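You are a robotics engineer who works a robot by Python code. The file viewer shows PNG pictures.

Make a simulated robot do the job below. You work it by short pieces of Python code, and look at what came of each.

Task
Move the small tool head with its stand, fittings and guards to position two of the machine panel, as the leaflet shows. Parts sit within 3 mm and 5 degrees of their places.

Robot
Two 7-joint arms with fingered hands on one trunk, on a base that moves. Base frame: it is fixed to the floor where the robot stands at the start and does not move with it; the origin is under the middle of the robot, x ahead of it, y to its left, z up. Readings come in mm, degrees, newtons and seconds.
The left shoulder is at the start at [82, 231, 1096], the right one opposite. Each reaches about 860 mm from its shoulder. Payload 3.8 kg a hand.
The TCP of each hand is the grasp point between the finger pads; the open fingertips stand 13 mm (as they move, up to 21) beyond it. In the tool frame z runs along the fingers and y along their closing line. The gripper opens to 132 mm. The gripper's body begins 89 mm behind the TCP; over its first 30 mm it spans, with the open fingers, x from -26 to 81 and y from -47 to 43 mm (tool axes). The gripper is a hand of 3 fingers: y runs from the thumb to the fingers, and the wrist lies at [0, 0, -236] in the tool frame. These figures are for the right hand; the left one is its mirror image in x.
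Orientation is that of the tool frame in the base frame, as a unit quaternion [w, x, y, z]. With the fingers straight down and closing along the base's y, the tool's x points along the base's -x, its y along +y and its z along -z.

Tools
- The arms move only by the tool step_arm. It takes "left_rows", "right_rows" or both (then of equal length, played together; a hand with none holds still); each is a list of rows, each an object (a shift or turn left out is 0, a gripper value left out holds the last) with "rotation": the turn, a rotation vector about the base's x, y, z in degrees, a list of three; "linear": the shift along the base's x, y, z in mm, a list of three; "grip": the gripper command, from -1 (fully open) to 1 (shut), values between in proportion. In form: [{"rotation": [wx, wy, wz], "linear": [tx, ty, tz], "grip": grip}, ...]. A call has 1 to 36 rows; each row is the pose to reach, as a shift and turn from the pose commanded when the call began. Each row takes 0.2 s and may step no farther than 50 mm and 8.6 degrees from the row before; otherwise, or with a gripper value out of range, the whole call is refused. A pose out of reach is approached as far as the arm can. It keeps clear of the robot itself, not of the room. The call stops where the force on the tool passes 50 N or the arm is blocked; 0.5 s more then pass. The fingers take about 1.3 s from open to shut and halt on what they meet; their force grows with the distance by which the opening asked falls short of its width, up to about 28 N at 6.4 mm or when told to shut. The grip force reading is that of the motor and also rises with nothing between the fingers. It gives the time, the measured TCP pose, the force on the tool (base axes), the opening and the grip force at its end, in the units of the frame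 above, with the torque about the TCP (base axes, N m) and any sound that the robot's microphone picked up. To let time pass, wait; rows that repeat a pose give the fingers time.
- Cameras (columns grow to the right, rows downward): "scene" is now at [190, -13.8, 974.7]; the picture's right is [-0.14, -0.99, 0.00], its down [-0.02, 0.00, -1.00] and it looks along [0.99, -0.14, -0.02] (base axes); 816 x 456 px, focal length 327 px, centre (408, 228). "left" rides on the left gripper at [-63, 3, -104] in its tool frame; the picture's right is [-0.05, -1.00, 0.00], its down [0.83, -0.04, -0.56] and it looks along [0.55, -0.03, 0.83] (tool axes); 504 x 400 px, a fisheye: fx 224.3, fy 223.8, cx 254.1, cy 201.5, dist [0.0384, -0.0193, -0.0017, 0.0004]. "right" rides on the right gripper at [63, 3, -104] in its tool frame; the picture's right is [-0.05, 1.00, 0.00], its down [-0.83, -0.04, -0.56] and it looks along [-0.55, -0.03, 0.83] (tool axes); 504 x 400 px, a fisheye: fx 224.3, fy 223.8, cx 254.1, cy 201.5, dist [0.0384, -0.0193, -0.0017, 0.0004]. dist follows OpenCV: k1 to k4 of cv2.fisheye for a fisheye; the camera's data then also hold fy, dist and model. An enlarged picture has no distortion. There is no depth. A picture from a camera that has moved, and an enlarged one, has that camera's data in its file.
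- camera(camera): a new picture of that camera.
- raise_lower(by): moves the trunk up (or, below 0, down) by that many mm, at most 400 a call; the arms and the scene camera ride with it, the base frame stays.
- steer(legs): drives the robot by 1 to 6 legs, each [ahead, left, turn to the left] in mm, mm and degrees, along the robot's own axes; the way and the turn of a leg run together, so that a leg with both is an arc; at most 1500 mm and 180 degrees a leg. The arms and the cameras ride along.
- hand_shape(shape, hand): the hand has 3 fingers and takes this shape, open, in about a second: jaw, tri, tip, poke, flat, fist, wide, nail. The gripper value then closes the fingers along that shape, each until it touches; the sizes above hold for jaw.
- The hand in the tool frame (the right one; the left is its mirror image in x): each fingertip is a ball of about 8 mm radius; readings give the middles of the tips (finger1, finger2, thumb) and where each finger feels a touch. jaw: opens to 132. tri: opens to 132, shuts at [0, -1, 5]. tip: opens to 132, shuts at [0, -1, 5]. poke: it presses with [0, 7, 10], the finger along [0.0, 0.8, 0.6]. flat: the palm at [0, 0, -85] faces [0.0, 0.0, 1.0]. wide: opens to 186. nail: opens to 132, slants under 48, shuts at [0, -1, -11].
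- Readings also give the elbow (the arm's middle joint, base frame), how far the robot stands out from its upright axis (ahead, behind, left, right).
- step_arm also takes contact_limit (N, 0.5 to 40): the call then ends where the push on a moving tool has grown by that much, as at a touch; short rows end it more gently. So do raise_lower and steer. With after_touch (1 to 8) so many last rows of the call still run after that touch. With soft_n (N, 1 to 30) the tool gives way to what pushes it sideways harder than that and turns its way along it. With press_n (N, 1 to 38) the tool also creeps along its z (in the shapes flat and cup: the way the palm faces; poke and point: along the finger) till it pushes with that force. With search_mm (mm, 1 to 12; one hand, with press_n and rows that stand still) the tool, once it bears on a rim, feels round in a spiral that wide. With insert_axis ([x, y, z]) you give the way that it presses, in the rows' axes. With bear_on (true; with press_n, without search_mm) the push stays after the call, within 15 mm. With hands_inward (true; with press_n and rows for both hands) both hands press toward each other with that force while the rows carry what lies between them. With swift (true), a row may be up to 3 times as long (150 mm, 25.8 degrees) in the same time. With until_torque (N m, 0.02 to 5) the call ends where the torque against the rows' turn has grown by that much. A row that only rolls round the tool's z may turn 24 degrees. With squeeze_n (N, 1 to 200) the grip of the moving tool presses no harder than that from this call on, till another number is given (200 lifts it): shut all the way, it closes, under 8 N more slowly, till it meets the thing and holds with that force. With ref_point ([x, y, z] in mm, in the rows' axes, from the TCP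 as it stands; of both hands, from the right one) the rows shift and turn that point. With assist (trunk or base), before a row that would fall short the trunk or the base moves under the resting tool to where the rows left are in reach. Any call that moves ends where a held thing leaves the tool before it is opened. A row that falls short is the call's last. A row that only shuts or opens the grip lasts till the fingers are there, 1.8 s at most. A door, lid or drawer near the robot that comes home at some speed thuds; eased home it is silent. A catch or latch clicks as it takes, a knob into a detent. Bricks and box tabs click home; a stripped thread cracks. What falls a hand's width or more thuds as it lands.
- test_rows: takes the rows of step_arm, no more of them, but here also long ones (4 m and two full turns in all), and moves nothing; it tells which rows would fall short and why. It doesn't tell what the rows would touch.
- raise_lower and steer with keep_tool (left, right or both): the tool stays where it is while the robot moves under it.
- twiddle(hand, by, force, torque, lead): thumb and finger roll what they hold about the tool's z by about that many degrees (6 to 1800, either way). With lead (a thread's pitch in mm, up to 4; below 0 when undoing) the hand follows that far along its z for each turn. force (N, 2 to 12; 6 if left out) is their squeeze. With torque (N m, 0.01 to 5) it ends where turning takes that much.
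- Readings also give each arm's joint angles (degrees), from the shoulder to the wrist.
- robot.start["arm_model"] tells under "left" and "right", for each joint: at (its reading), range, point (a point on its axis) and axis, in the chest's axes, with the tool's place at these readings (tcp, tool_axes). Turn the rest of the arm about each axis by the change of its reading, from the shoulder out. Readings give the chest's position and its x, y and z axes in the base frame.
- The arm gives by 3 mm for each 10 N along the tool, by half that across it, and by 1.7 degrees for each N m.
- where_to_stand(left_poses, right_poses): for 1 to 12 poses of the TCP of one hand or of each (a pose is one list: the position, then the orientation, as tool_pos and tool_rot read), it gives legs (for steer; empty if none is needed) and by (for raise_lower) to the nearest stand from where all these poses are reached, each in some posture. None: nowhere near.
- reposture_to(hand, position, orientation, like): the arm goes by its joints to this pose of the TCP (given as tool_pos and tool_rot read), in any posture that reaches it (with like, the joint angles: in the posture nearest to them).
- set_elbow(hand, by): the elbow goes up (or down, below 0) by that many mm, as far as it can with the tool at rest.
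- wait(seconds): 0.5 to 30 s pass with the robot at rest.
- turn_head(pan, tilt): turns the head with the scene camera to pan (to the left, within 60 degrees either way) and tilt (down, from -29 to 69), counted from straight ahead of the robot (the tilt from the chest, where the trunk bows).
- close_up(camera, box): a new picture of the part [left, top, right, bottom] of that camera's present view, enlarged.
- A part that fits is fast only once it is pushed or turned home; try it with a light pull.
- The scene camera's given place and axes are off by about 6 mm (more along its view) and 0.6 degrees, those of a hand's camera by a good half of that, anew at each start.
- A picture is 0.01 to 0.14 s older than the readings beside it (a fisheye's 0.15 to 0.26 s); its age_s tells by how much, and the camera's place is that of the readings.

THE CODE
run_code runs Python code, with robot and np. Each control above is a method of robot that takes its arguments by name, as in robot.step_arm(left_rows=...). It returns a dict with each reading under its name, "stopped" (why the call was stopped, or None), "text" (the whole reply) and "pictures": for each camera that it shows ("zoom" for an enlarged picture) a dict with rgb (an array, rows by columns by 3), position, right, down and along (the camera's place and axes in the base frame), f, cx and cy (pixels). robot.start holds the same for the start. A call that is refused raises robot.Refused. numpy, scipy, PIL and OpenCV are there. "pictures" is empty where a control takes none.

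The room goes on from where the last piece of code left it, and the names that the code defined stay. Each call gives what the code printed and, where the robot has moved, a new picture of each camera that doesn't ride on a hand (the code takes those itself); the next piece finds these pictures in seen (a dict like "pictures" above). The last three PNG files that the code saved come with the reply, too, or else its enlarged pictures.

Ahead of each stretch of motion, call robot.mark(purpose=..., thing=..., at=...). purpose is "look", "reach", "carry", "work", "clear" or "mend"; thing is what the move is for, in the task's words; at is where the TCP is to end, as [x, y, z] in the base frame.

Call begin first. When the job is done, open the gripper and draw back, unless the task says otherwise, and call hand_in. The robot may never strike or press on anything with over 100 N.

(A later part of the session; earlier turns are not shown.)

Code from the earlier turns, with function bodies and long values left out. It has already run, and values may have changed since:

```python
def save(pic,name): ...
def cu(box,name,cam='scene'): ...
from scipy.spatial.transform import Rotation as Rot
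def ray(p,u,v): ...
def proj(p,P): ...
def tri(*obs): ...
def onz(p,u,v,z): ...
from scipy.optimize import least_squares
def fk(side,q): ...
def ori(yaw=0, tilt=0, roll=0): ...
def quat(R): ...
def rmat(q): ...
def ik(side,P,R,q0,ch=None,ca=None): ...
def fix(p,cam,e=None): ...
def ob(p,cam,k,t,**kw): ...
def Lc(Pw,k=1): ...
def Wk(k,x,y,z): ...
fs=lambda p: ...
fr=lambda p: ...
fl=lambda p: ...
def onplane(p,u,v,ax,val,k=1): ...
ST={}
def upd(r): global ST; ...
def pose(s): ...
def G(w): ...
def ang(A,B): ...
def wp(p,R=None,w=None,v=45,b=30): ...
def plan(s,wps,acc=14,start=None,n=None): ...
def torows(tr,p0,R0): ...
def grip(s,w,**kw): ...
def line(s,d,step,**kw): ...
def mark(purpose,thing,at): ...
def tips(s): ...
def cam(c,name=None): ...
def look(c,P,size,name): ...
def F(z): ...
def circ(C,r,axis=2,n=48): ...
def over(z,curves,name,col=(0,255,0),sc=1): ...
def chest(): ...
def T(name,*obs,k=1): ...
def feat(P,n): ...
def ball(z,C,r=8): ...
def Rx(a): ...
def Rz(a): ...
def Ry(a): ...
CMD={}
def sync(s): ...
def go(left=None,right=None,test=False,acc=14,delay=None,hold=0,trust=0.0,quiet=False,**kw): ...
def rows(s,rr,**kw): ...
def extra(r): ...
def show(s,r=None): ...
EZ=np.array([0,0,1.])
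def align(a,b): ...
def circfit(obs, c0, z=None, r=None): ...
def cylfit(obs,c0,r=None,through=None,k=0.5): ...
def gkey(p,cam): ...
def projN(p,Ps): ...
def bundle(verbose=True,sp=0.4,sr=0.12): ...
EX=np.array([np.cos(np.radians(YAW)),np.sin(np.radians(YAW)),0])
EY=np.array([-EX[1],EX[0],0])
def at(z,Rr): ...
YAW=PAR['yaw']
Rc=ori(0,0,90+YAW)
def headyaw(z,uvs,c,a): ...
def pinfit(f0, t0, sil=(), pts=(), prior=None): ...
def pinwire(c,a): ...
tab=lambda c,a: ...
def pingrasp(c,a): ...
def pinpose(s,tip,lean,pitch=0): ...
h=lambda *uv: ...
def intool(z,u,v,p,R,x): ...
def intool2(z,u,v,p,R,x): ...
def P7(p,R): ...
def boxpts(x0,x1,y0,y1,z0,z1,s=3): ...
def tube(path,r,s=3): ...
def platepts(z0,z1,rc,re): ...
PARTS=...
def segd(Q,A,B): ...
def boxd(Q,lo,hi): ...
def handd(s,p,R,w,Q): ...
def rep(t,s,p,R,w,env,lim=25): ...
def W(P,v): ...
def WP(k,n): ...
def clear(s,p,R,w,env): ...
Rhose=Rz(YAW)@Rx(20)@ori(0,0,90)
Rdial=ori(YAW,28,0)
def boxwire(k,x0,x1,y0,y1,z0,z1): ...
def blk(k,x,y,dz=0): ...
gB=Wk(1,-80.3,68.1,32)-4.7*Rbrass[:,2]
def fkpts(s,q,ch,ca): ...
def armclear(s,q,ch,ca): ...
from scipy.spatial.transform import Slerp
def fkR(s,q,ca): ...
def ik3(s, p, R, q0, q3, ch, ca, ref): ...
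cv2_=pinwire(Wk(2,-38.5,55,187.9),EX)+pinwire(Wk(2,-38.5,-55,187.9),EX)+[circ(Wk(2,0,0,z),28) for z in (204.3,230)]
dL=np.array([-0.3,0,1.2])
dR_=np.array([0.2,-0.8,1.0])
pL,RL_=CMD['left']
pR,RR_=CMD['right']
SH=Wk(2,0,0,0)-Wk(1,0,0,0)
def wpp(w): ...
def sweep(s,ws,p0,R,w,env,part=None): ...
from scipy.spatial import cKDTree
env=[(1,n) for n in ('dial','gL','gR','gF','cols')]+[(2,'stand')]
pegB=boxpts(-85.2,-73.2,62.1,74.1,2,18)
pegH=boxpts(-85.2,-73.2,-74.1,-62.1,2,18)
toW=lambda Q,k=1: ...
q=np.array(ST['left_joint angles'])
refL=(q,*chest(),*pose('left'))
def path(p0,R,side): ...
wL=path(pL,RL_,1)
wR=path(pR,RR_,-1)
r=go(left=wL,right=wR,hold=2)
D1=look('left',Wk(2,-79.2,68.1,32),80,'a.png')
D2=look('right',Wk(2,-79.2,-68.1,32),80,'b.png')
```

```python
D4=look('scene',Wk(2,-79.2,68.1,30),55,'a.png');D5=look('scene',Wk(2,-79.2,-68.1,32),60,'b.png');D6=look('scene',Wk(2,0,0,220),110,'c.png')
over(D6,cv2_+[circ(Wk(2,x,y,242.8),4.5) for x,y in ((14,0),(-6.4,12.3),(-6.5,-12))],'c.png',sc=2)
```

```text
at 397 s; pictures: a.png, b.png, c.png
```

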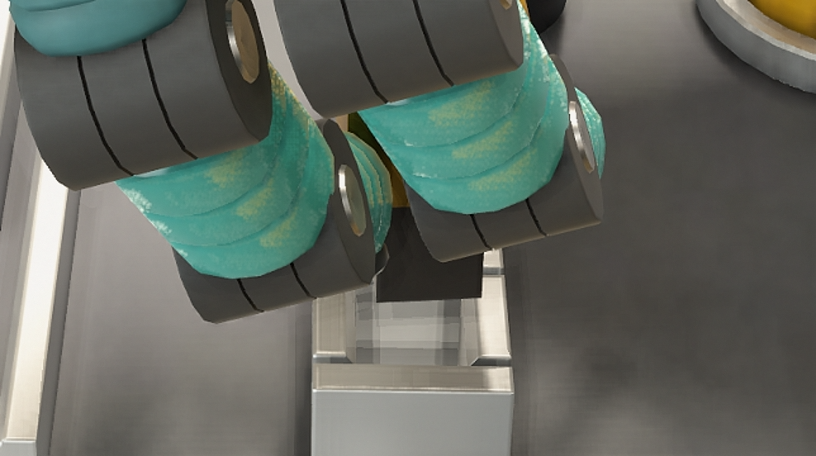

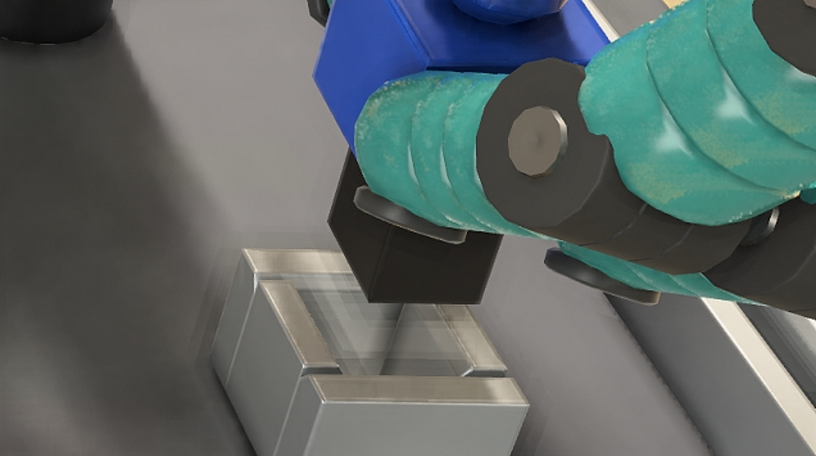

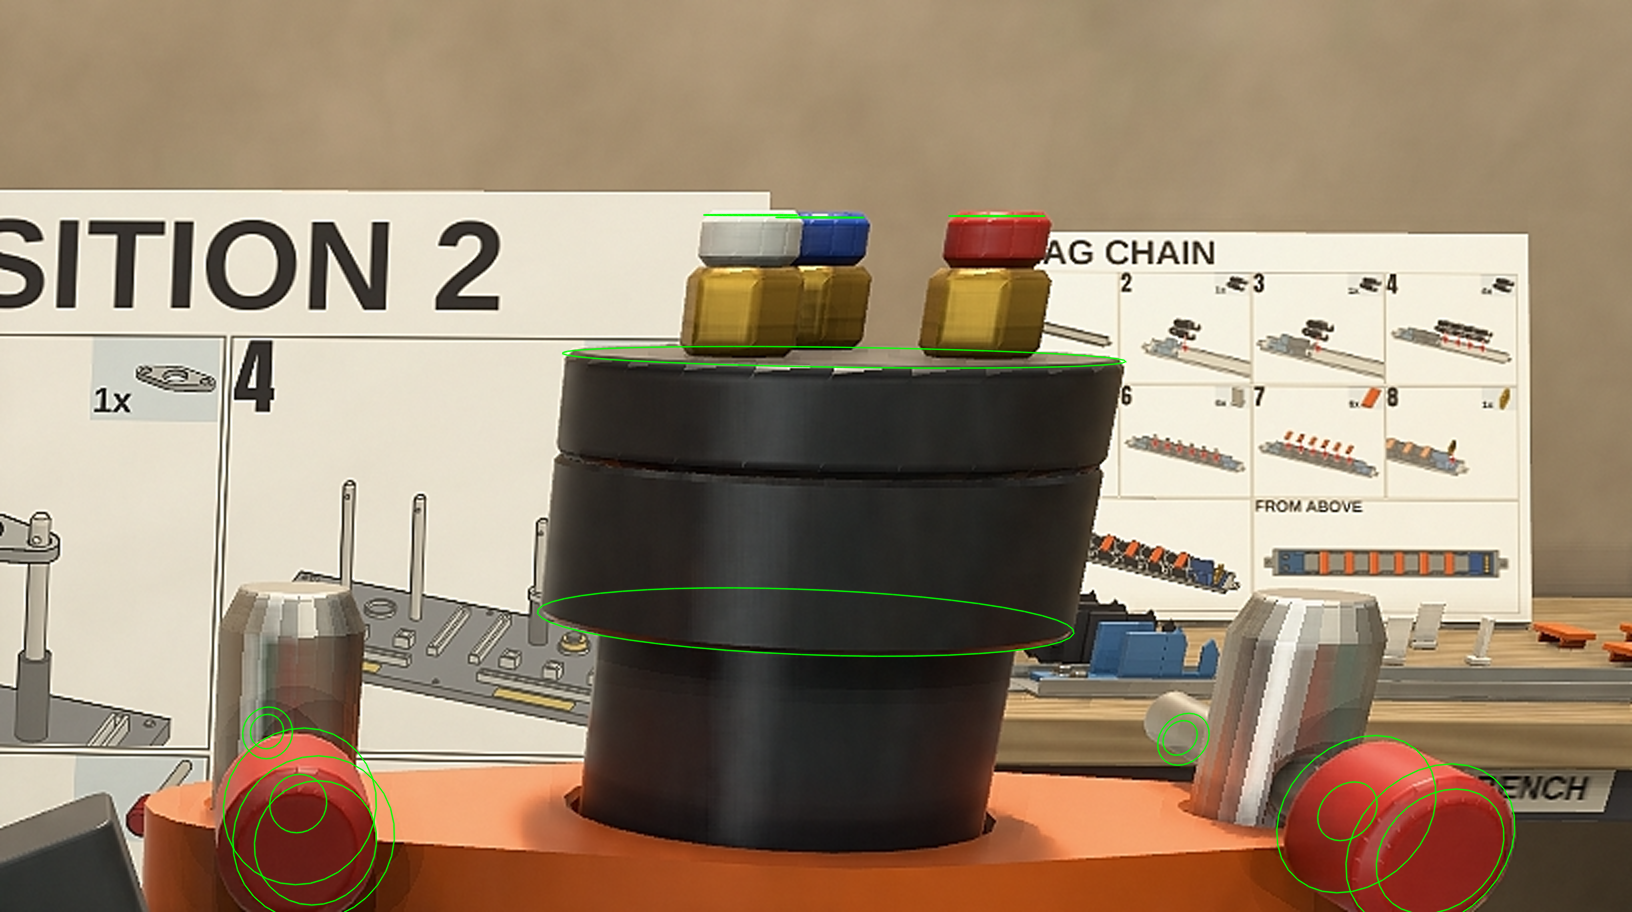

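```python
def rigidfit(k,C,views,x0=(0,0,25,0,0,0),free=True,pg=(6.0,16.0)):
    # views: (pic, socket [(model,uv)], part [(model or ('p',sx,sy),uv)]); model rel. to socket centre C (panel), z absolute
    shifts=[]
    for z,sk,pt in views:
        e=np.array([np.array(uv)-proj(F(z),Wk(k,C[0]+m[0],C[1]+m[1],m[2])) for m,uv in sk]);shifts.append(e.mean(0));print(' shift',np.round(e.mean(0),1),'sd',np.round(e.std(0),1))
    def mp(m,x): return np.array([m[1]*x[6],m[2]*x[6],18-x[7]]) if m[0]=='p' else np.array(m,float)
    def pos(m,x):
        v=Rot.from_rotvec(np.radians(x[3:6])).as_matrix()@(mp(m,x)-[0,0,18])+[0,0,18]+x[:3];return v
    def f(x):
        res=[]
        for (z,sk,pt),sh in zip(views,shifts):
            Fz=F(z)
            for m,uv in pt:
                v=pos(m,x);P=Wk(k,C[0]+v[0],C[1]+v[1],v[2]);sc=np.linalg.norm(P-Fz['position'])/Fz['f'];res+=list((proj(Fz,P)+sh-uv)*sc)
        res+=[(x[6]-pg[0])*(0.1 if free else 10),(x[7]-pg[1])*(0.02 if free else 10)]+list(0.02*x[3:6]);return res
    s=least_squares(f,np.r_[x0,pg]);x=s.x
    print('shift',x[:3],'rot',x[3:6],'peg',x[6:],'peg bottom',pos(('p',0,0),x),'rms %.2f'%np.sqrt(np.mean(s.fun**2)));return x,pos(('p',0,0),x)
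a=11.4
vB=[(D1,[((-a,a,18),(177,162)),((a,a,18),(310,168)),((-a,-a,18),(178,263)),((a,-a,18),(297,269))],
        [((-10,10,40),(160,391)),((10,10,40),(304,394)),((-10,-10,40),(171,471)),((10,-10,40),(300,473)),((10,10,18),(302,291)),(('p',-1,1),(204,231)),(('p',1,1),(275,231))]),
    (D4,[((-a,a,18),(312,390)),((-a,-a,18),(513,391))],[(('p',-1,1),(377,301)),(('p',-1,-1),(481,297))])]
vH=[(D2,[((a,-a,18),(181,175)),((-a,-a,18),(311,169)),((a,a,18),(191,274)),((-a,a,18),(309,268))],
        [((10,-10,40),(196,404)),((-10,-10,40),(336,398)),((10,10,40),(201,479)),((-10,10,40),(326,474)),((10,-10,18),(193,300)),(('p',1,-1),(215,236)),(('p',-1,-1),(286,234))]),
    (D5,[((-a,a,18),(323,402)),((-a,-a,18),(529,405)),((a,a,18),(243,249))],[(('p',-1,1),(369,302)),(('p',-1,-1),(479,304)),(('p',1,1),(328,221)),((10,10,18),(313,76)),((-10,10,40),(428,68))])]
xB,bB=rigidfit(2,(-79.2,68.1),vB);xH,bH=rigidfit(2,(-79.2,-68.1),vH)
```

```text
shift [-12.7   0.5] sd [1.4 1.2]
 shift [-0.7  3.2] sd [0.  1.2]
shift [-0.25 -1.23 25.92] rot [-0.95 -1.04  3.89] peg [ 6.01 17.21] peg bottom [ 0.08 -1.5  26.72] rms 0.27
 shift [1.1 5.2] sd [1. 1.]
 shift [1.1 5.1] sd [0.7 0.5]
shift [-0.4   0.52 26.75] rot [-1.73 -2.02 -2.58] peg [ 5.97 17.01] peg bottom [ 0.18 -0.01 27.76] rms 0.41
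at 397 s; pictures: none, as the robot has not moved
```

```python
RY=Rz(YAW)
def corrected(s,k,C,x,b,zb):
    p,R=pose(s);dR=RY@Rot.from_rotvec(-np.radians(x[3:6])).as_matrix()@RY.T
    B=Wk(k,C[0]+b[0],C[1]+b[1],b[2]);return Wk(k,C[0],C[1],zb)+dR@(p-B),dR@R
def mkrows(s,plist,Rlist):
    p0,R0=CMD[s];return [{'linear':list(map(float,p-p0)),'rotation':list(map(float,np.degrees(Rot.from_matrix(R@R0.T).as_rotvec())))} for p,R in zip(plist,Rlist)]
tB,RB=corrected('left',2,(-79.2,68.1),xB,bB,20.5);tH,RH=corrected('right',2,(-79.2,-68.1),xH,bH,20.5)
print(tB-CMD['left'][0],tH-CMD['right'][0])
mark('carry','brass and hose fittings',tB-19.5*EZ)
r=go(left=[wp(tB,RB,None,v=3)],right=[wp(tH,RH,None,v=3)],hold=1)
D1=look('left',Wk(2,-79.2,68.1,28),60,'a.png');D2=look('right',Wk(2,-79.2,-68.1,28),60,'b.png');D3=look('scene',Wk(2,-79.2,0,25),170,'c.png')
```

```text
[ 0.53  0.44 -5.87] [ 1.1  -2.6  -5.26]
  > left_touch: [[-9.0, 10.8, 6.0], [11.1, 9.4, 5.4], [0.2, -10.2, 4.2]]
  > right_touch: [[10.3, 11.5, 6.4], [-11.0, 10.7, 5.6], [-0.1, -8.7, 4.3]]
left t 398.9 pos [ 641.7 -159.1  870. ] L1 [ -79.32 -230.45   55.65] L2y 69.55 F [0.6, -0.1, -0.6] T [0.02, 0.01, 0.0] w 14.7 gf 19.8 tips [[-11.7, 16.4, 5.1], [12.8, 14.3, 5.1], [0.6, -15.8, 4.2]] q [78, 39, -70, 99, -96, 70, 69] chest [209.5, -143.9, 1175.8]
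   err [ 0.3  -0.49  1.37] [-0.25 -0.24  0.46] rows 10
right t 398.9 pos [ 640.3 -302.5  871.1] L1 [ -78.37 -373.85   56.75] L2y -73.85 F [-0.1, -0.2, 0.0] T [-0.03, 0.01, 0.0] w 15.1 gf 19.8 tips [[12.1, 15.5, 4.6], [-11.9, 16.0, 4.7], [0.9, -15.0, 4.1]] q [58, 61, -50, 109, 88, -76, -127] chest [209.5, -143.9, 1175.8]
   err [ 0.22 -1.74  1.66] [-0.34  0.05  0.17] rows 10
at 399 s; pictures: scene, a.png, b.png, c.png
```

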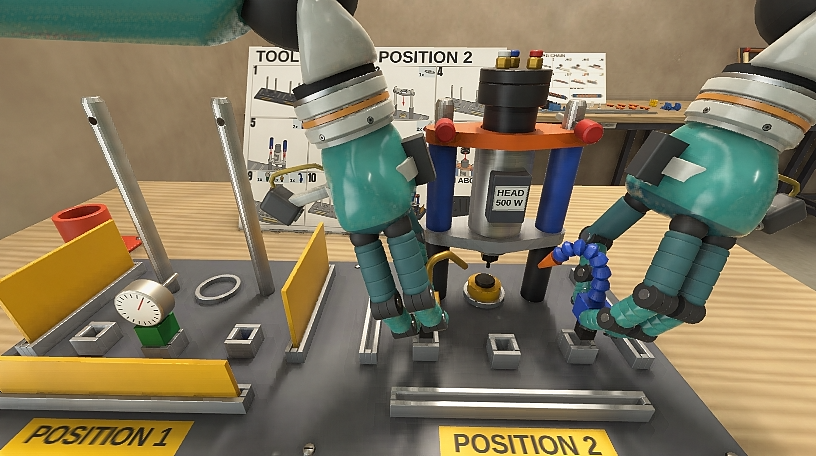

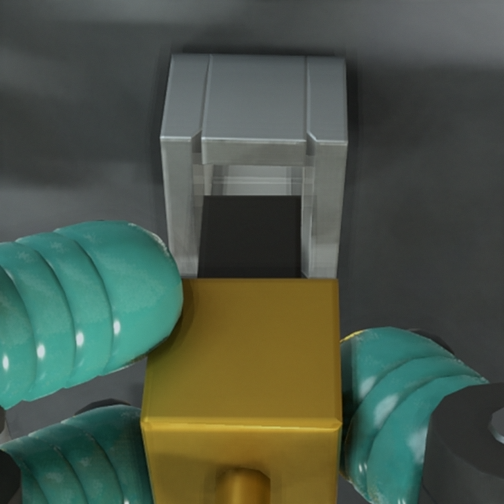

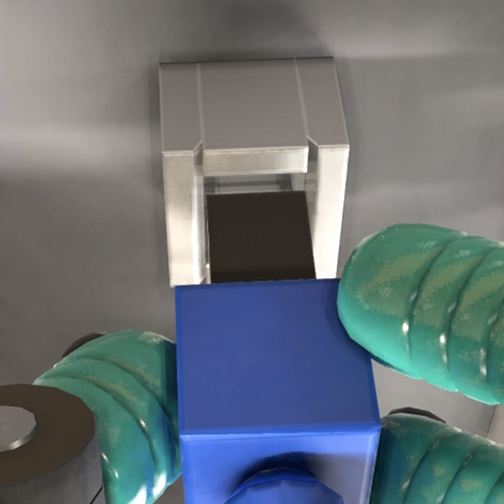

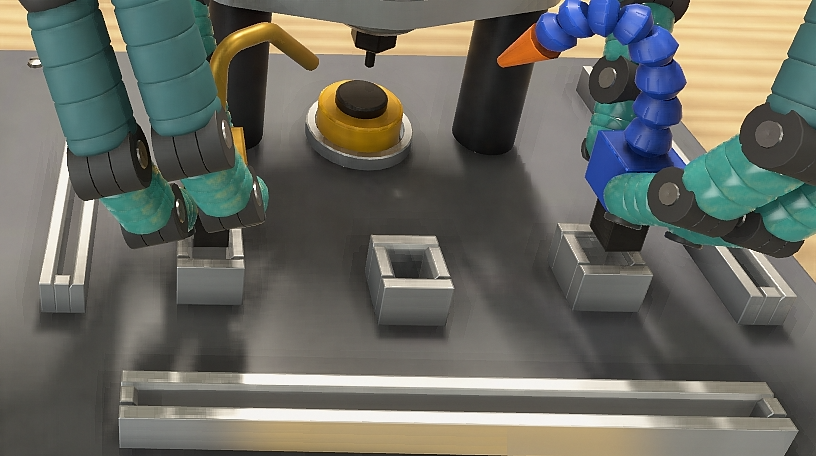

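```python
zs=[2,4,6.5,9.5,13,16,18.5,20.5,22,23.5]
cL=0.4*EY-0.1*EX;cR=1.3*EY-0.2*EX
Lr=[{'linear':list(map(float,cL-z*EZ))} for z in zs];Rr=[{'linear':list(map(float,cR-z*EZ))} for z in zs]
pl0,pr0=pose('left')[0],pose('right')[0]
r=robot.step_arm(left_rows=Lr,right_rows=Rr,contact_limit=5);upd(r);sync('left');sync('right')
print(r['stopped'],[l for l in r['text'].split('\n') if 'lean' in l or 'sound' in l or 'touch' in l]);show('left');show('right')
print(pose('left')[0]-pl0,pose('right')[0]-pr0)
D1=look('left',Wk(2,-79.2,68.1,28),60,'a.png');D2=look('right',Wk(2,-79.2,-68.1,28),60,'b.png');D3=look('scene',Wk(2,-79.2,0,25),170,'c.png')
cv=blk(2,-79.2,68.1)+blk(2,-79.2,-68.1)
over(D1,cv,'a.png',sc=2);over(D2,cv,'b.png',sc=2)
```

```text
stopped in row 10 (left hand): the force on the tool changed by as much as was asked; the commanded pose now lies on the row's line, as far along as the tool got ['left_touch: [[-8.3, 11.0, 6.4], [11.2, 9.9, 5.2], [0.9, -9.7, 3.9]]', 'right_touch: [[9.7, 10.8, 6.1], [-11.5, 10.9, 5.1], [0.3, -9.0, 4.0]]']
left t 401.6 pos [ 642.8 -157.9  849.2] L1 [ -78.24 -229.23   34.85] L2y 70.77 F [-0.2, 0.4, 1.9] T [0.02, 0.02, 0.0] w 14.6 gf 20.0 tips [[-11.4, 15.1, 4.7], [12.8, 14.3, 5.1], [0.6, -15.8, 4.2]] q [77, 38, -71, 98, -98, 69, 69] chest [209.4, -143.9, 1175.8]
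right t 401.6 pos [ 638.9 -299.7  848.9] L1 [ -79.81 -371.07   34.55] L2y -71.07 F [0.2, -1.3, 0.8] T [0.04, 0.01, -0.02] w 15.1 gf 19.9 tips [[12.1, 15.5, 4.6], [-11.9, 16.0, 4.7], [0.9, -15.0, 4.1]] q [56, 60, -52, 107, 86, -74, -128] chest [209.4, -143.9, 1175.8]
[  1.1   1.2 -20.8] [ -1.4   2.8 -22.2]
at 402 s; pictures: scene, c.png, a.png, b.png
```

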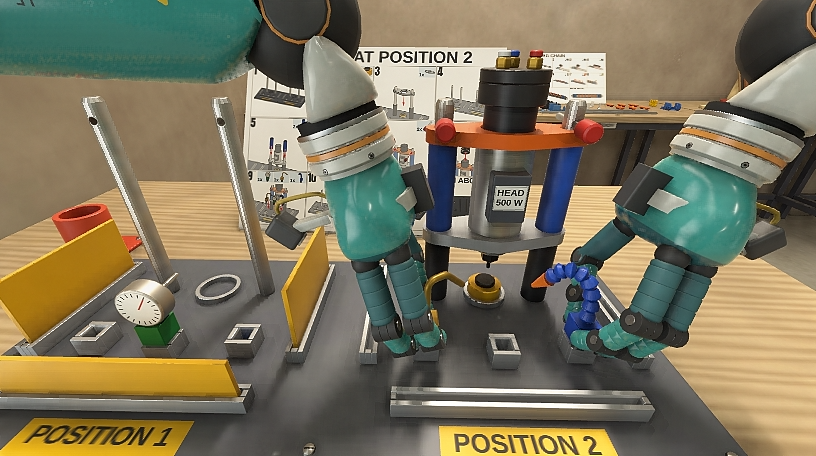

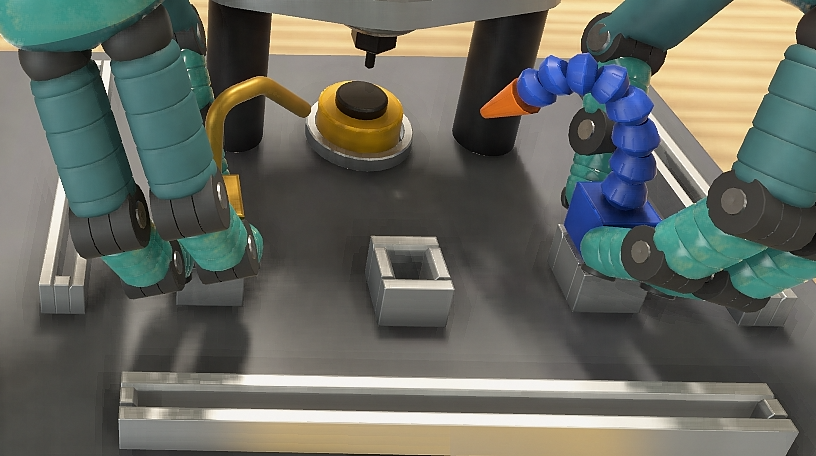

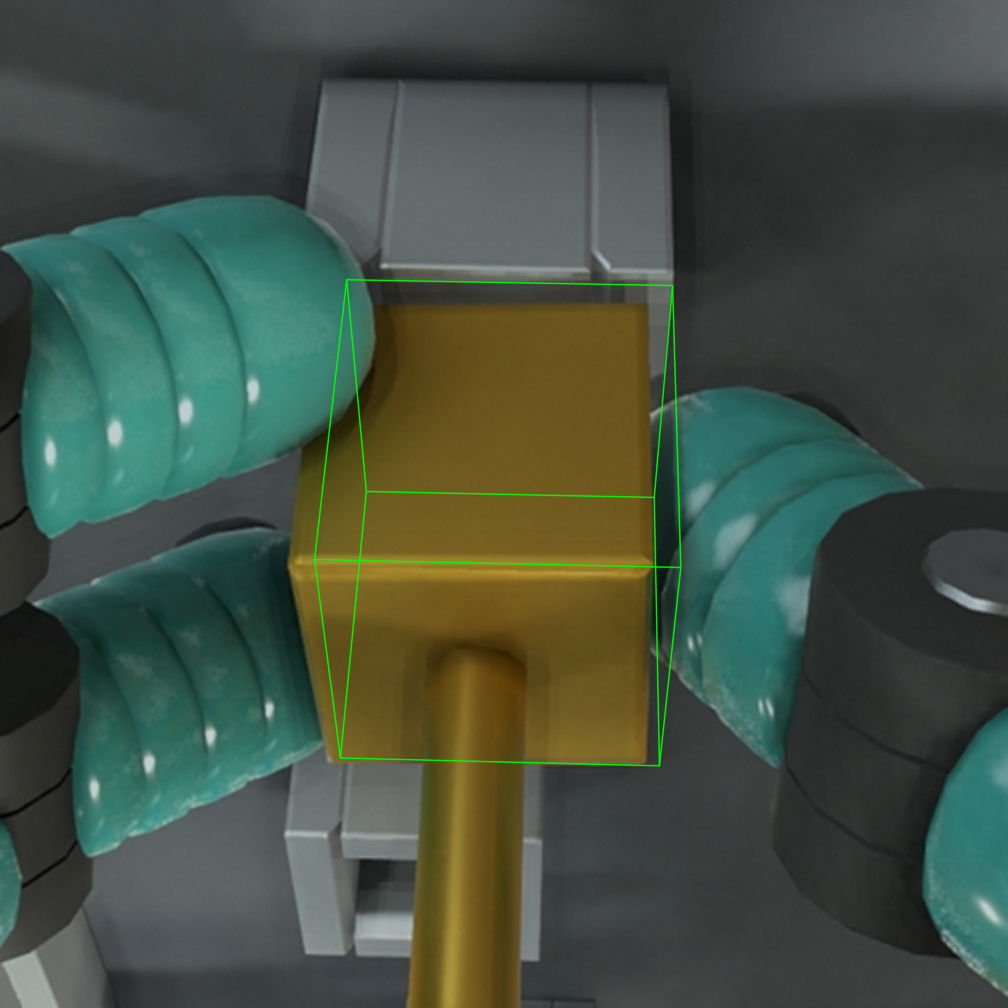

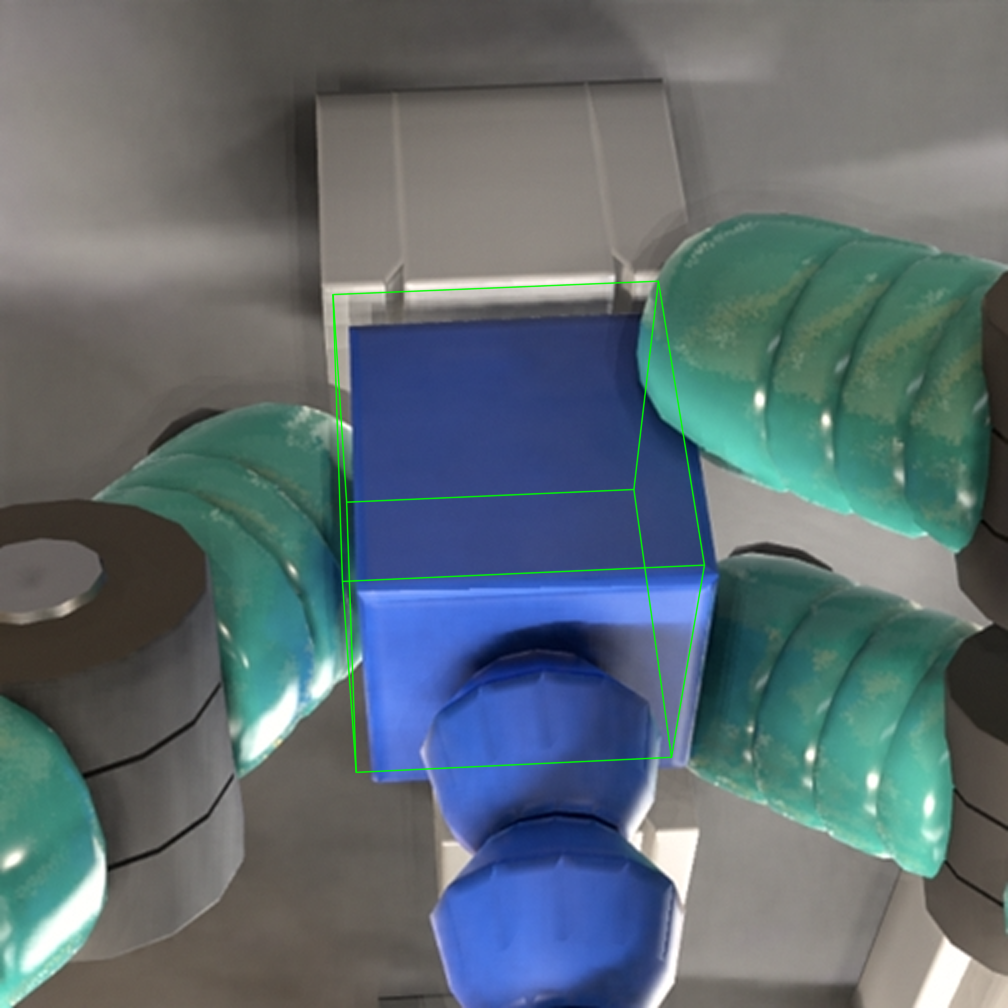

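```python
EG1=[(1,'cols'),(1,'fixed'),(1,'gF')];EG2=[(2,'stand'),(2,'fixed'),(2,'brass'),(2,'hose'),(2,'dial'),(1,'cols')]
def mn(s,p,R,w,env):
    c=clear(s,p,R,w,env);k=min(c,key=lambda k:c[k][0]);return c[k][0],k,c[k][1]
for s,sy in (('right',-1),('left',1)):
    out=[]
    for tl in (0,10,20,30,40):
        R=ori(YAW,tl,0)
        for x in (-70,-60,-50,-40,-30):
            for z in (58,64):
                g=lambda k,dz=0:Wk(k,x,sy*118,z+dz)-4.7*R[:,2]
                c=[mn(s,g(1),R,20,EG1),mn(s,g(2),R,18,EG2),mn(s,g(2,20),R,16,EG2)]
                out.append((min(q[0] for q in c),tl,x,z,c))
    for o in sorted(out,key=lambda o:-o[0])[:6]: print(s,o)
for s in ('left','right'):
  for k,env in ((1,[(1,'cols'),(1,'fixed'),(1,'gL'),(1,'gR')]),(2,EG2+[(2,'gL'),(2,'gR')])):
    for z in (38,42):
        print(s,'front',k,z,{a:b for a,b in clear(s,Wk(k,-135,0,z+4.7),Rc,16,env).items() if b[0]<25})
```

```text
right (9.6, 10, -40, 64, [(17.0, 'cols1', 'f-k2'), (9.6, 'stand2', 'f-k1'), (11.6, 'stand2', 'f-k2')])
right (7.2, 0, -50, 64, [(19.1, 'cols1', 'f-k2'), (7.2, 'hose2', 'f+k1'), (10.9, 'stand2', 'f-k2')])
right (6.5, 0, -70, 64, [(38.6, 'cols1', 'box'), (6.5, 'hose2', 'f+k1'), (12.6, 'stand2', 'body')])
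right (6.5, 0, -60, 64, [(29.1, 'cols1', 'f-k2'), (6.5, 'hose2', 'f+k1'), (12.1, 'stand2', 'body')])
right (6.5, 20, -40, 64, [(21.7, 'cols1', 'f-k1'), (6.5, 'hose2', 'f+k2'), (14.5, 'hose2', 'f+k1')])
right (6.3, 10, -40, 58, [(17.0, 'cols1', 'f-k2'), (6.3, 'hose2', 'f+k2'), (12.1, 'stand2', 'body')])
left (16.5, 30, -30, 64, [(31.9, 'cols1', 'thk2'), (16.5, 'brass2', 'thk2'), (17.2, 'stand2', 'body')])
left (15.7, 10, -70, 64, [(35.1, 'cols1', 'cam'), (15.7, 'brass2', 'thk1'), (22.3, 'stand2', 'body')])
left (14.9, 20, -60, 64, [(35.5, 'cols1', 'cam'), (14.9, 'brass2', 'thk1'), (26.4, 'brass2', 'thk1')])
left (14.8, 20, -50, 64, [(35.1, 'cols1', 'cam'), (14.8, 'brass2', 'thk2'), (19.3, 'stand2', 'body')])
left (14.6, 20, -70, 64, [(37.1, 'fixed1', 'f-tip'), (14.6, 'brass2', 'thk1'), (26.0, 'brass2', 'thtip')])
left (13.8, 30, -70, 64, [(35.4, 'fixed1', 'f-tip'), (13.8, 'brass2', 'thk1'), (25.3, 'brass2', 'thk1')])
left front 1 38 {'fixed1': (17.0, 'thtip')}
left front 1 42 {'fixed1': (20.4, 'thtip')}
left front 2 38 {'fixed2': (17.0, 'thtip'), 'dial2': (-8.0, 'thk1')}
left front 2 42 {'fixed2': (20.4, 'thtip'), 'dial2': (-5.6, 'thk1')}
right front 1 38 {'fixed1': (17.0, 'thtip')}
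right front 1 42 {'fixed1': (20.4, 'thtip')}
right front 2 38 {'fixed2': (17.0, 'thtip'), 'dial2': (-8.0, 'thk1')}
right front 2 42 {'fixed2': (20.4, 'thtip'), 'dial2': (-5.6, 'thk1')}
at 402 s; pictures: none, as the robot has not moved
```

```python
def sweep2(s,ws,p0,R0,w0,env,lim=25,n=10):
    P=[(p0,R0,w0)];best={}
    for x in ws: P.append((x['p'],P[-1][1] if x['R'] is None else x['R'],P[-1][2] if x['w'] is None else x['w']))
    for (A,Ra,wa),(B,Rb,wb) in zip(P[:-1],P[1:]):
        sl=Slerp([0,1],Rot.from_matrix([Ra,Rb]))
        for f in np.linspace(0,1,n):
            p=A+(B-A)*f
            for k,v in clear(s,p,sl(f).as_matrix(),wa+(wb-wa)*f,env).items():
                if k not in best or v[0]<best[k][0]: best[k]=(*v,np.round(Lc(p,2)).tolist())
    print(s,{k:v for k,v in best.items() if v[0]<lim})
pL,RL_=CMD['left'];pR,RR_=CMD['right']
gD=Wk(1,-86.4,0,31)-4.7*Rdial[:,2]
wL=[wp(pL+25*EZ+3*EY,RL_,30,v=14,b=10),wp(pL+80*EZ+24*EY-8*EX,RL_,32,v=32,b=30),wp(gD-80*Rdial[:,2]+10*EZ-40*EY,Rz(10)@Rdial,44,v=45,b=25),wp(gD-62*Rdial[:,2],Rdial,46,v=20)]
Rw=Rz(-8)@Rhose
wR=[wp(pR+25*EZ-3*EY,RR_,30,v=14,b=10),wp(pR+75*EZ-26*EY-4*EX,RR_,32,v=32,b=25),wp(Wk(2,-125,-140,120),Rw,40,v=32)]
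env=[(1,n) for n in ('dial','gL','gR','gF','cols')]+[(2,'stand'),(2,'brass'),(2,'hose')]
sweep2('left',wL,pL,RL_,30,env);sweep2('right',wR,pR,RR_,30,env)
wD=[wp(gD-14*Rdial[:,2],Rdial,46,v=14,b=5),wp(gD,Rdial,38,v=7)]
sweep2('left',wD,wL[-1]['p'],Rdial,46,env+[(1,'fixed')])
go(left=wL,right=wR,test=True)
```

```text
left {'dial1': (20.6, 'f+tip', [-118.0, 300.0, 90.0]), 'gR1': (18.0, 'cam', [-78.0, 71.0, 35.0]), 'gF1': (20.1, 'f-tip', [-118.0, 300.0, 90.0]), 'stand2': (4.4, 'thk2', [-78.0, 71.0, 35.0]), 'brass2': (3.8, 'f+tip', [-78.0, 71.0, 35.0])}
right {'stand2': (7.1, 'thk2', [-80.0, -71.0, 35.0]), 'hose2': (3.8, 'thtip', [-80.0, -71.0, 35.0])}
left {'dial1': (3.9, 'f+tip', [-100.0, 300.0, 57.0]), 'gF1': (8.9, 'f-k1', [-100.0, 300.0, 57.0]), 'fixed1': (9.0, 'f-tip', [-89.0, 300.0, 35.0])}
20 rows: every row is in reach
left fingertips at the last pose, as now bent (base frame): [[619.0, 86.0, 905.0], [598.0, 86.0, 893.0], [608.0, 56.0, 900.0]]
right fingertips at the last pose, as now bent (base frame): [[576.0, -375.0, 925.0], [580.0, -353.0, 934.0], [608.0, -369.0, 930.0]]
at 402 s; pictures: scene
```

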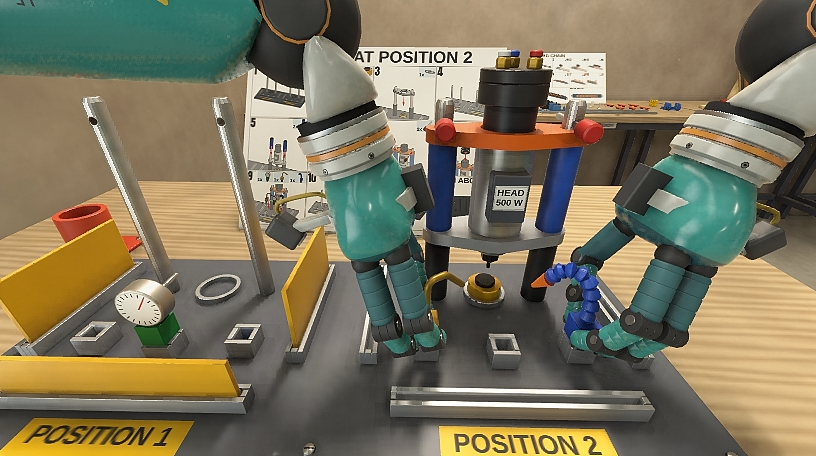

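```python
mark('clear','brass and hose fittings',wL[1]['p'])
g=G(27)
r=robot.step_arm(left_rows=[{'grip':g}]*2,right_rows=[{'grip':g}]*2);upd(r);show('left');show('right')
wL[0]=wp(pL+25*EZ+3*EY-1.5*EX,RL_,27,v=14,b=10);wR[0]=wp(pR+25*EZ-3*EY,RR_,27,v=14,b=10)
mark('reach','dial gauge fitting',gD)
r=go(left=wL,right=wR,hold=1)
D1=look('left',Wk(1,-86.4,0,45),90,'a.png');D3=look('scene',Wk(1,-86.4,0,50),130,'b.png');cam('right','c.png')
cv=blk(1,-86.4,0)+[circ(Wk(1,x,0,57.5),19,0) for x in (-94.5,-77)]
over(D1,cv,'a.png',sc=2);over(D3,cv,'b.png',sc=2)
```

```text
left t 403.1 pos [ 642.9 -158.1  849. ] L1 [ -78.14 -229.43   34.65] L2y 70.57 F [0.4, -0.3, 0.3] T [0.01, 0.01, 0.03] w 26.7 gf 0.0 tips [[-11.6, 20.2, 5.4], [11.7, 21.1, 5.0], [0.2, -22.5, 4.1]] q [77, 38, -71, 98, -98, 69, 68] chest [209.5, -143.9, 1175.8]
right t 403.1 pos [ 638.9 -299.7  848.8] L1 [ -79.81 -371.07   34.45] L2y -71.07 F [0.0, 0.6, 0.9] T [0.02, 0.01, 0.0] w 26.1 gf 0.0 tips [[12.0, 21.9, 5.1], [-10.8, 22.3, 5.2], [-0.3, -21.3, 5.1]] q [56, 60, -52, 107, 86, -74, -128] chest [209.5, -143.9, 1175.8]
left t 407.6 pos [606.8  70.7 903. ] L1 [-117.99   -1.25   88.65] L2y 298.75 F [-0.4, -0.5, -0.2] T [-0.01, -0.01, 0.01] w 45.6 gf 0.2 tips [[-11.7, 30.4, 5.1], [12.1, 30.4, 5.0], [0.2, -31.6, 4.0]] q [82, 77, -87, 143, -133, 73, 3] chest [209.1, -144.0, 1176.3]
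   err [-0.3  -1.25 -1.24] [ 0.25 -0.13 -0.06] rows 21
right t 407.6 pos [ 593.6 -368.6  932.5] L1 [-123.98 -440.71  118.15] L2y -140.71 F [0.4, -0.4, 0.6] T [0.01, 0.02, 0.0] w 37.9 gf 0.2 tips [[11.8, 27.9, 5.4], [-11.5, 28.2, 5.4], [-0.6, -28.6, 5.2]] q [51, 80, -41, 125, 95, -73, -117] chest [209.1, -144.0, 1176.3]
   err [ 1.01 -0.72 -1.85] [ 0.08 -0.22 -0.16] rows 21
at 408 s; pictures: scene, c.png, a.png, b.png
```

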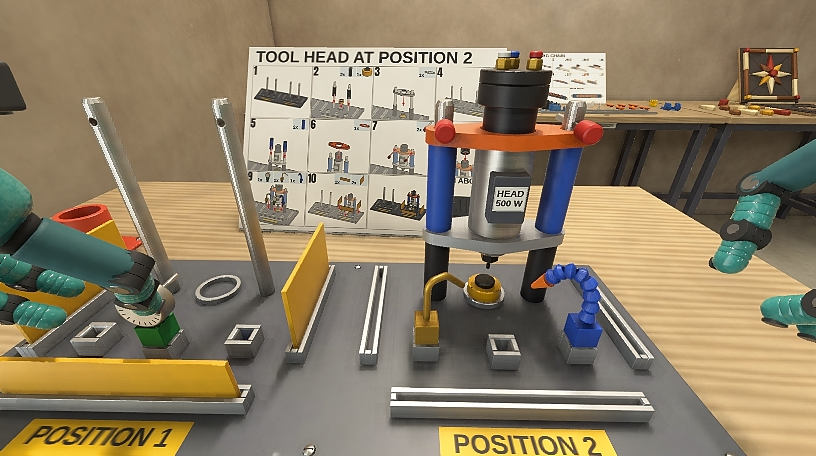

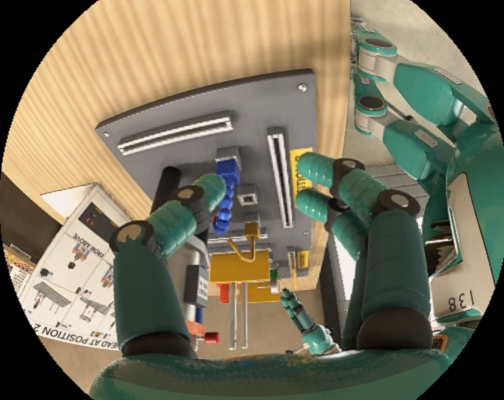

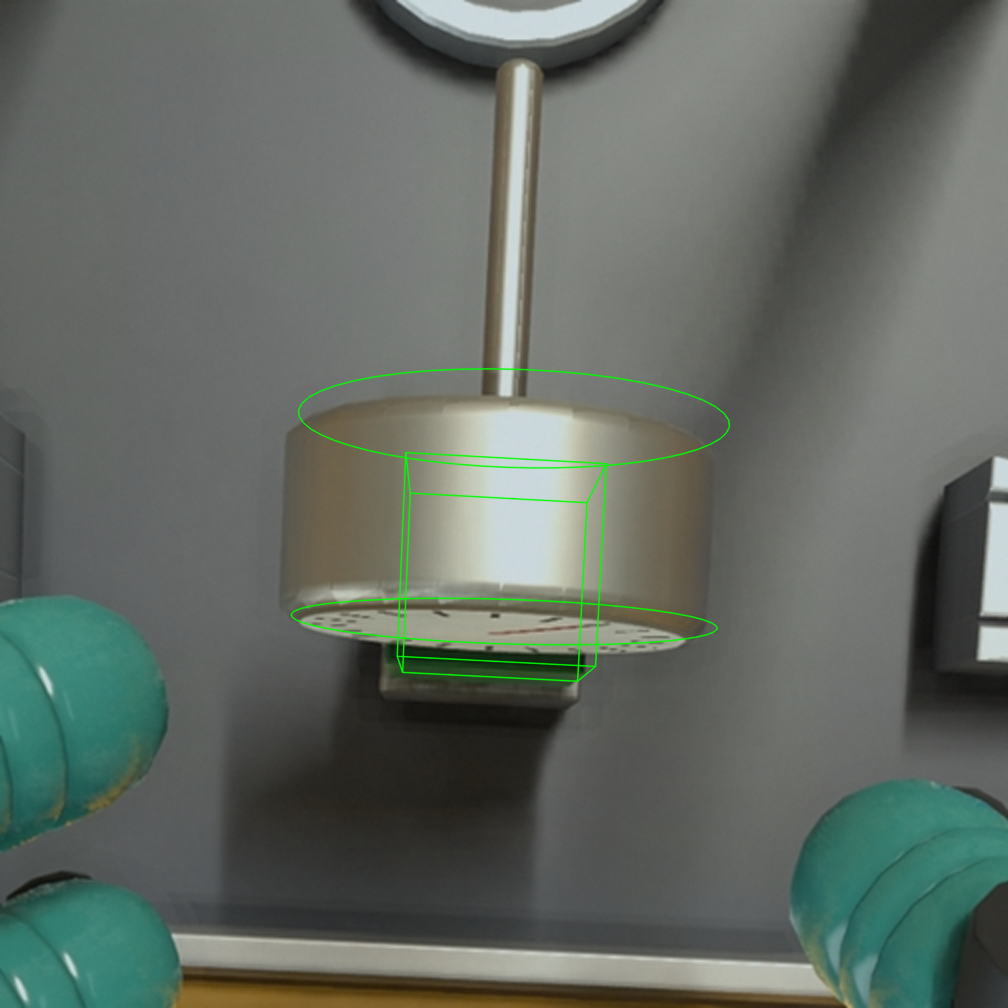

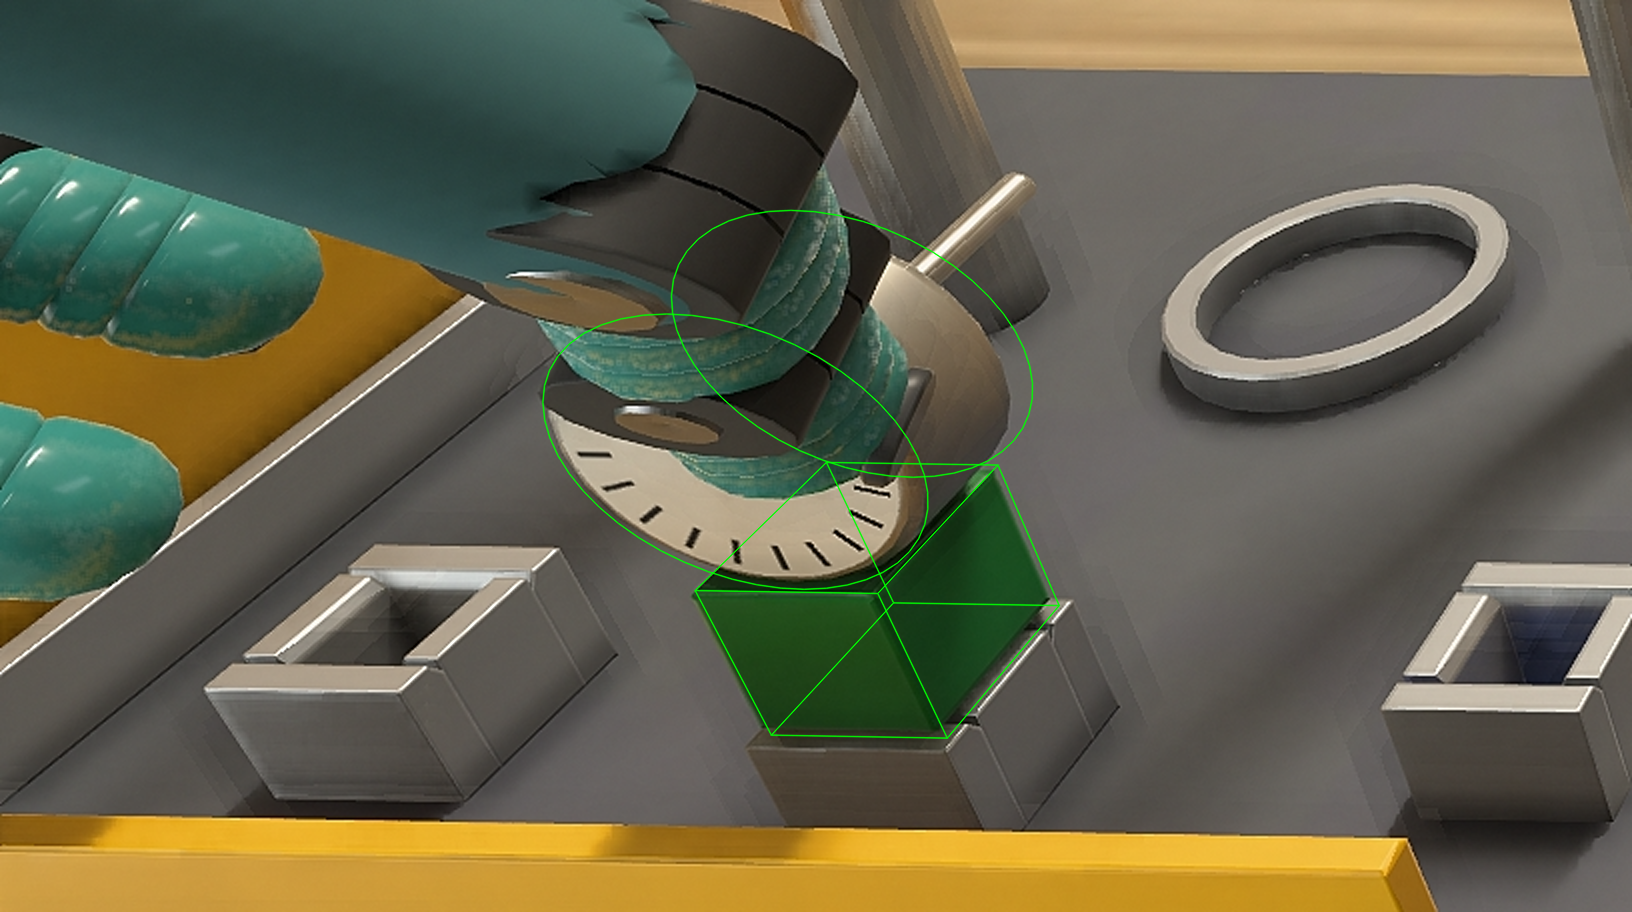

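```python
PARTS['dial']=np.vstack([boxpts(-96.4,-76.4,-10,10,18,40),tube([(-94.5,0,57.5),(-78.8,0,57.5)],19),tube([(-78.8,0,59),(-47.4,0,59)],2)])
for tl in (28,35,42):
    Rd=ori(YAW,tl,0);g=lambda k,dz=0:Wk(k,-86.65,0,57.5+dz)-4.7*Rd[:,2]
    rep(f'{tl} p1','left',g(1),Rd,48,[(1,n) for n in ('dial','gF','cols')])
    rep(f'{tl} p2','left',g(2),Rd,46,[(2,n) for n in ('brass','hose','stand')],40)
    rep(f'{tl} p2up','left',g(2,24),Rd,36,[(2,n) for n in ('brass','hose','stand')],40)
    print(robot.test_rows(left_rows=mkrows('left',[g(1),g(1,40),g(2,40)-40*EX,g(2,24),g(2)],[Rd]*5))['text'][:400])
```

```text
28 p1 {'dial1': (4.8, 'thtip'), 'gF1': (21.2, 'f-k1')}
28 p2 {'brass2': (2.5, 'f+k1'), 'hose2': (8.7, 'thk1'), 'stand2': (19.1, 'cam')}
28 p2up {'brass2': (16.9, 'f+tip'), 'hose2': (11.4, 'thtip'), 'stand2': (22.9, 'cam')}
every row is in reach
left fingertips at the last pose, as now bent (base frame): [[643.0, -198.0, 877.0], [622.0, -198.0, 865.0], [631.0, -261.0, 872.0]]
35 p1 {'dial1': (4.8, 'thtip'), 'gF1': (19.0, 'f-k1')}
35 p2 {'brass2': (4.3, 'f+k1'), 'hose2': (10.8, 'thk1'), 'stand2': (35.7, 'cam')}
35 p2up {'brass2': (17.8, 'f+tip'), 'hose2': (10.9, 'thtip'), 'stand2': (28.3, 'f+tip')}
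every row is in reach
left fingertips at the last pose, as now bent (base frame): [[643.0, -198.0, 878.0], [623.0, -198.0, 864.0], [631.0, -261.0, 872.0]]
42 p1 {'dial1': (4.8, 'thtip'), 'gF1': (16.2, 'f-k1')}
42 p2 {'brass2': (6.4, 'f+tip'), 'hose2': (12.7, 'thk1'), 'stand2': (39.6, 'f+tip')}
42 p2up {'brass2': (18.6, 'f+tip'), 'hose2': (10.5, 'thtip'), 'stand2': (28.8, 'f+tip')}
left hand would fall short: row 3, 4, 5 (row 3: the arm would meet the robot's body; short by 129.0 mm and 0.0 degrees; another posture of the arm reaches the last pose; with assist the robot looks for a place from which the rows are in reach)
left fingertips at the last pose, as now bent (base frame): [[642.0, -198.0, 879.0], [624.0, -198.0, 863.0], [631.0, -261.0, 872.0]]
at 408 s; pictures: scene
```

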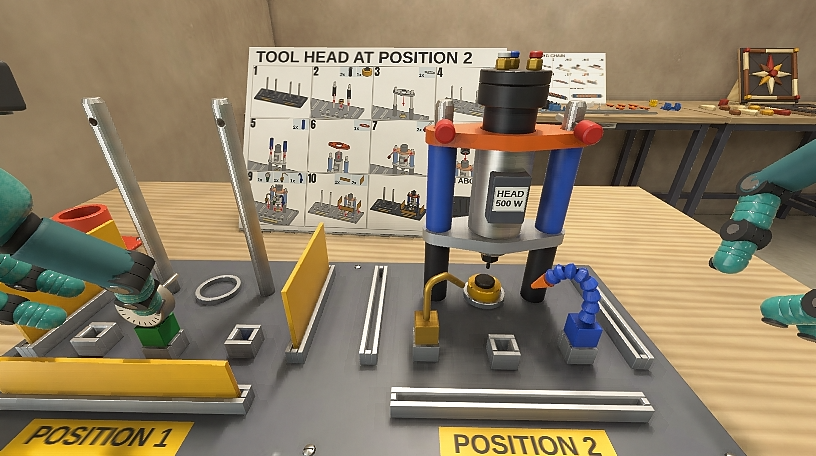

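```python
Rdial=ori(YAW,34,0)
gD=Wk(1,-86.6,1.0,57.5)-4.7*Rdial[:,2]
mark('reach','dial gauge fitting',gD)
r=go(left=[wp(gD-16*Rdial[:,2],Rdial,51,v=12,b=6),wp(gD,Rdial,51,v=7)],hold=1)
D1=look('left',Wk(1,-86.4,0,57),90,'a.png');D3=look('scene',Wk(1,-86.4,0,50),130,'b.png')
cv=[circ(Wk(1,x,1,57.5),19,0) for x in (-94.5,-78.8)]+[c for t in tips('left') for c in [circ(t,8,a) for a in (0,1,2)]]
over(D1,cv,'a.png',sc=2);over(D3,cv,'b.png',sc=2);print([Lc(t,1) for t in tips('left')])
```

```text
left t 409.2 pos [634.7  71.6 873.6] L1 [-90.11   0.11  59.25] L2y 300.11 F [0.9, -0.4, -0.9] T [0.0, 0.02, 0.01] w 50.2 gf 0.1 tips [[-11.8, 32.8, 4.9], [11.8, 33.1, 4.6], [-0.2, -34.2, 4.0]] q [77, 73, -90, 138, -147, 70, 7] chest [209.2, -143.9, 1176.1]
   err [-0.89 -0.88 -2.14] [-0.17  0.17 -0.07] rows 7
[array([-77.54,  32.9 ,  61.65]), array([-97.31,  33.19,  48.76]), array([-87.76, -34.1 ,  56.14])]
at 409 s; pictures: scene, a.png, b.png
```

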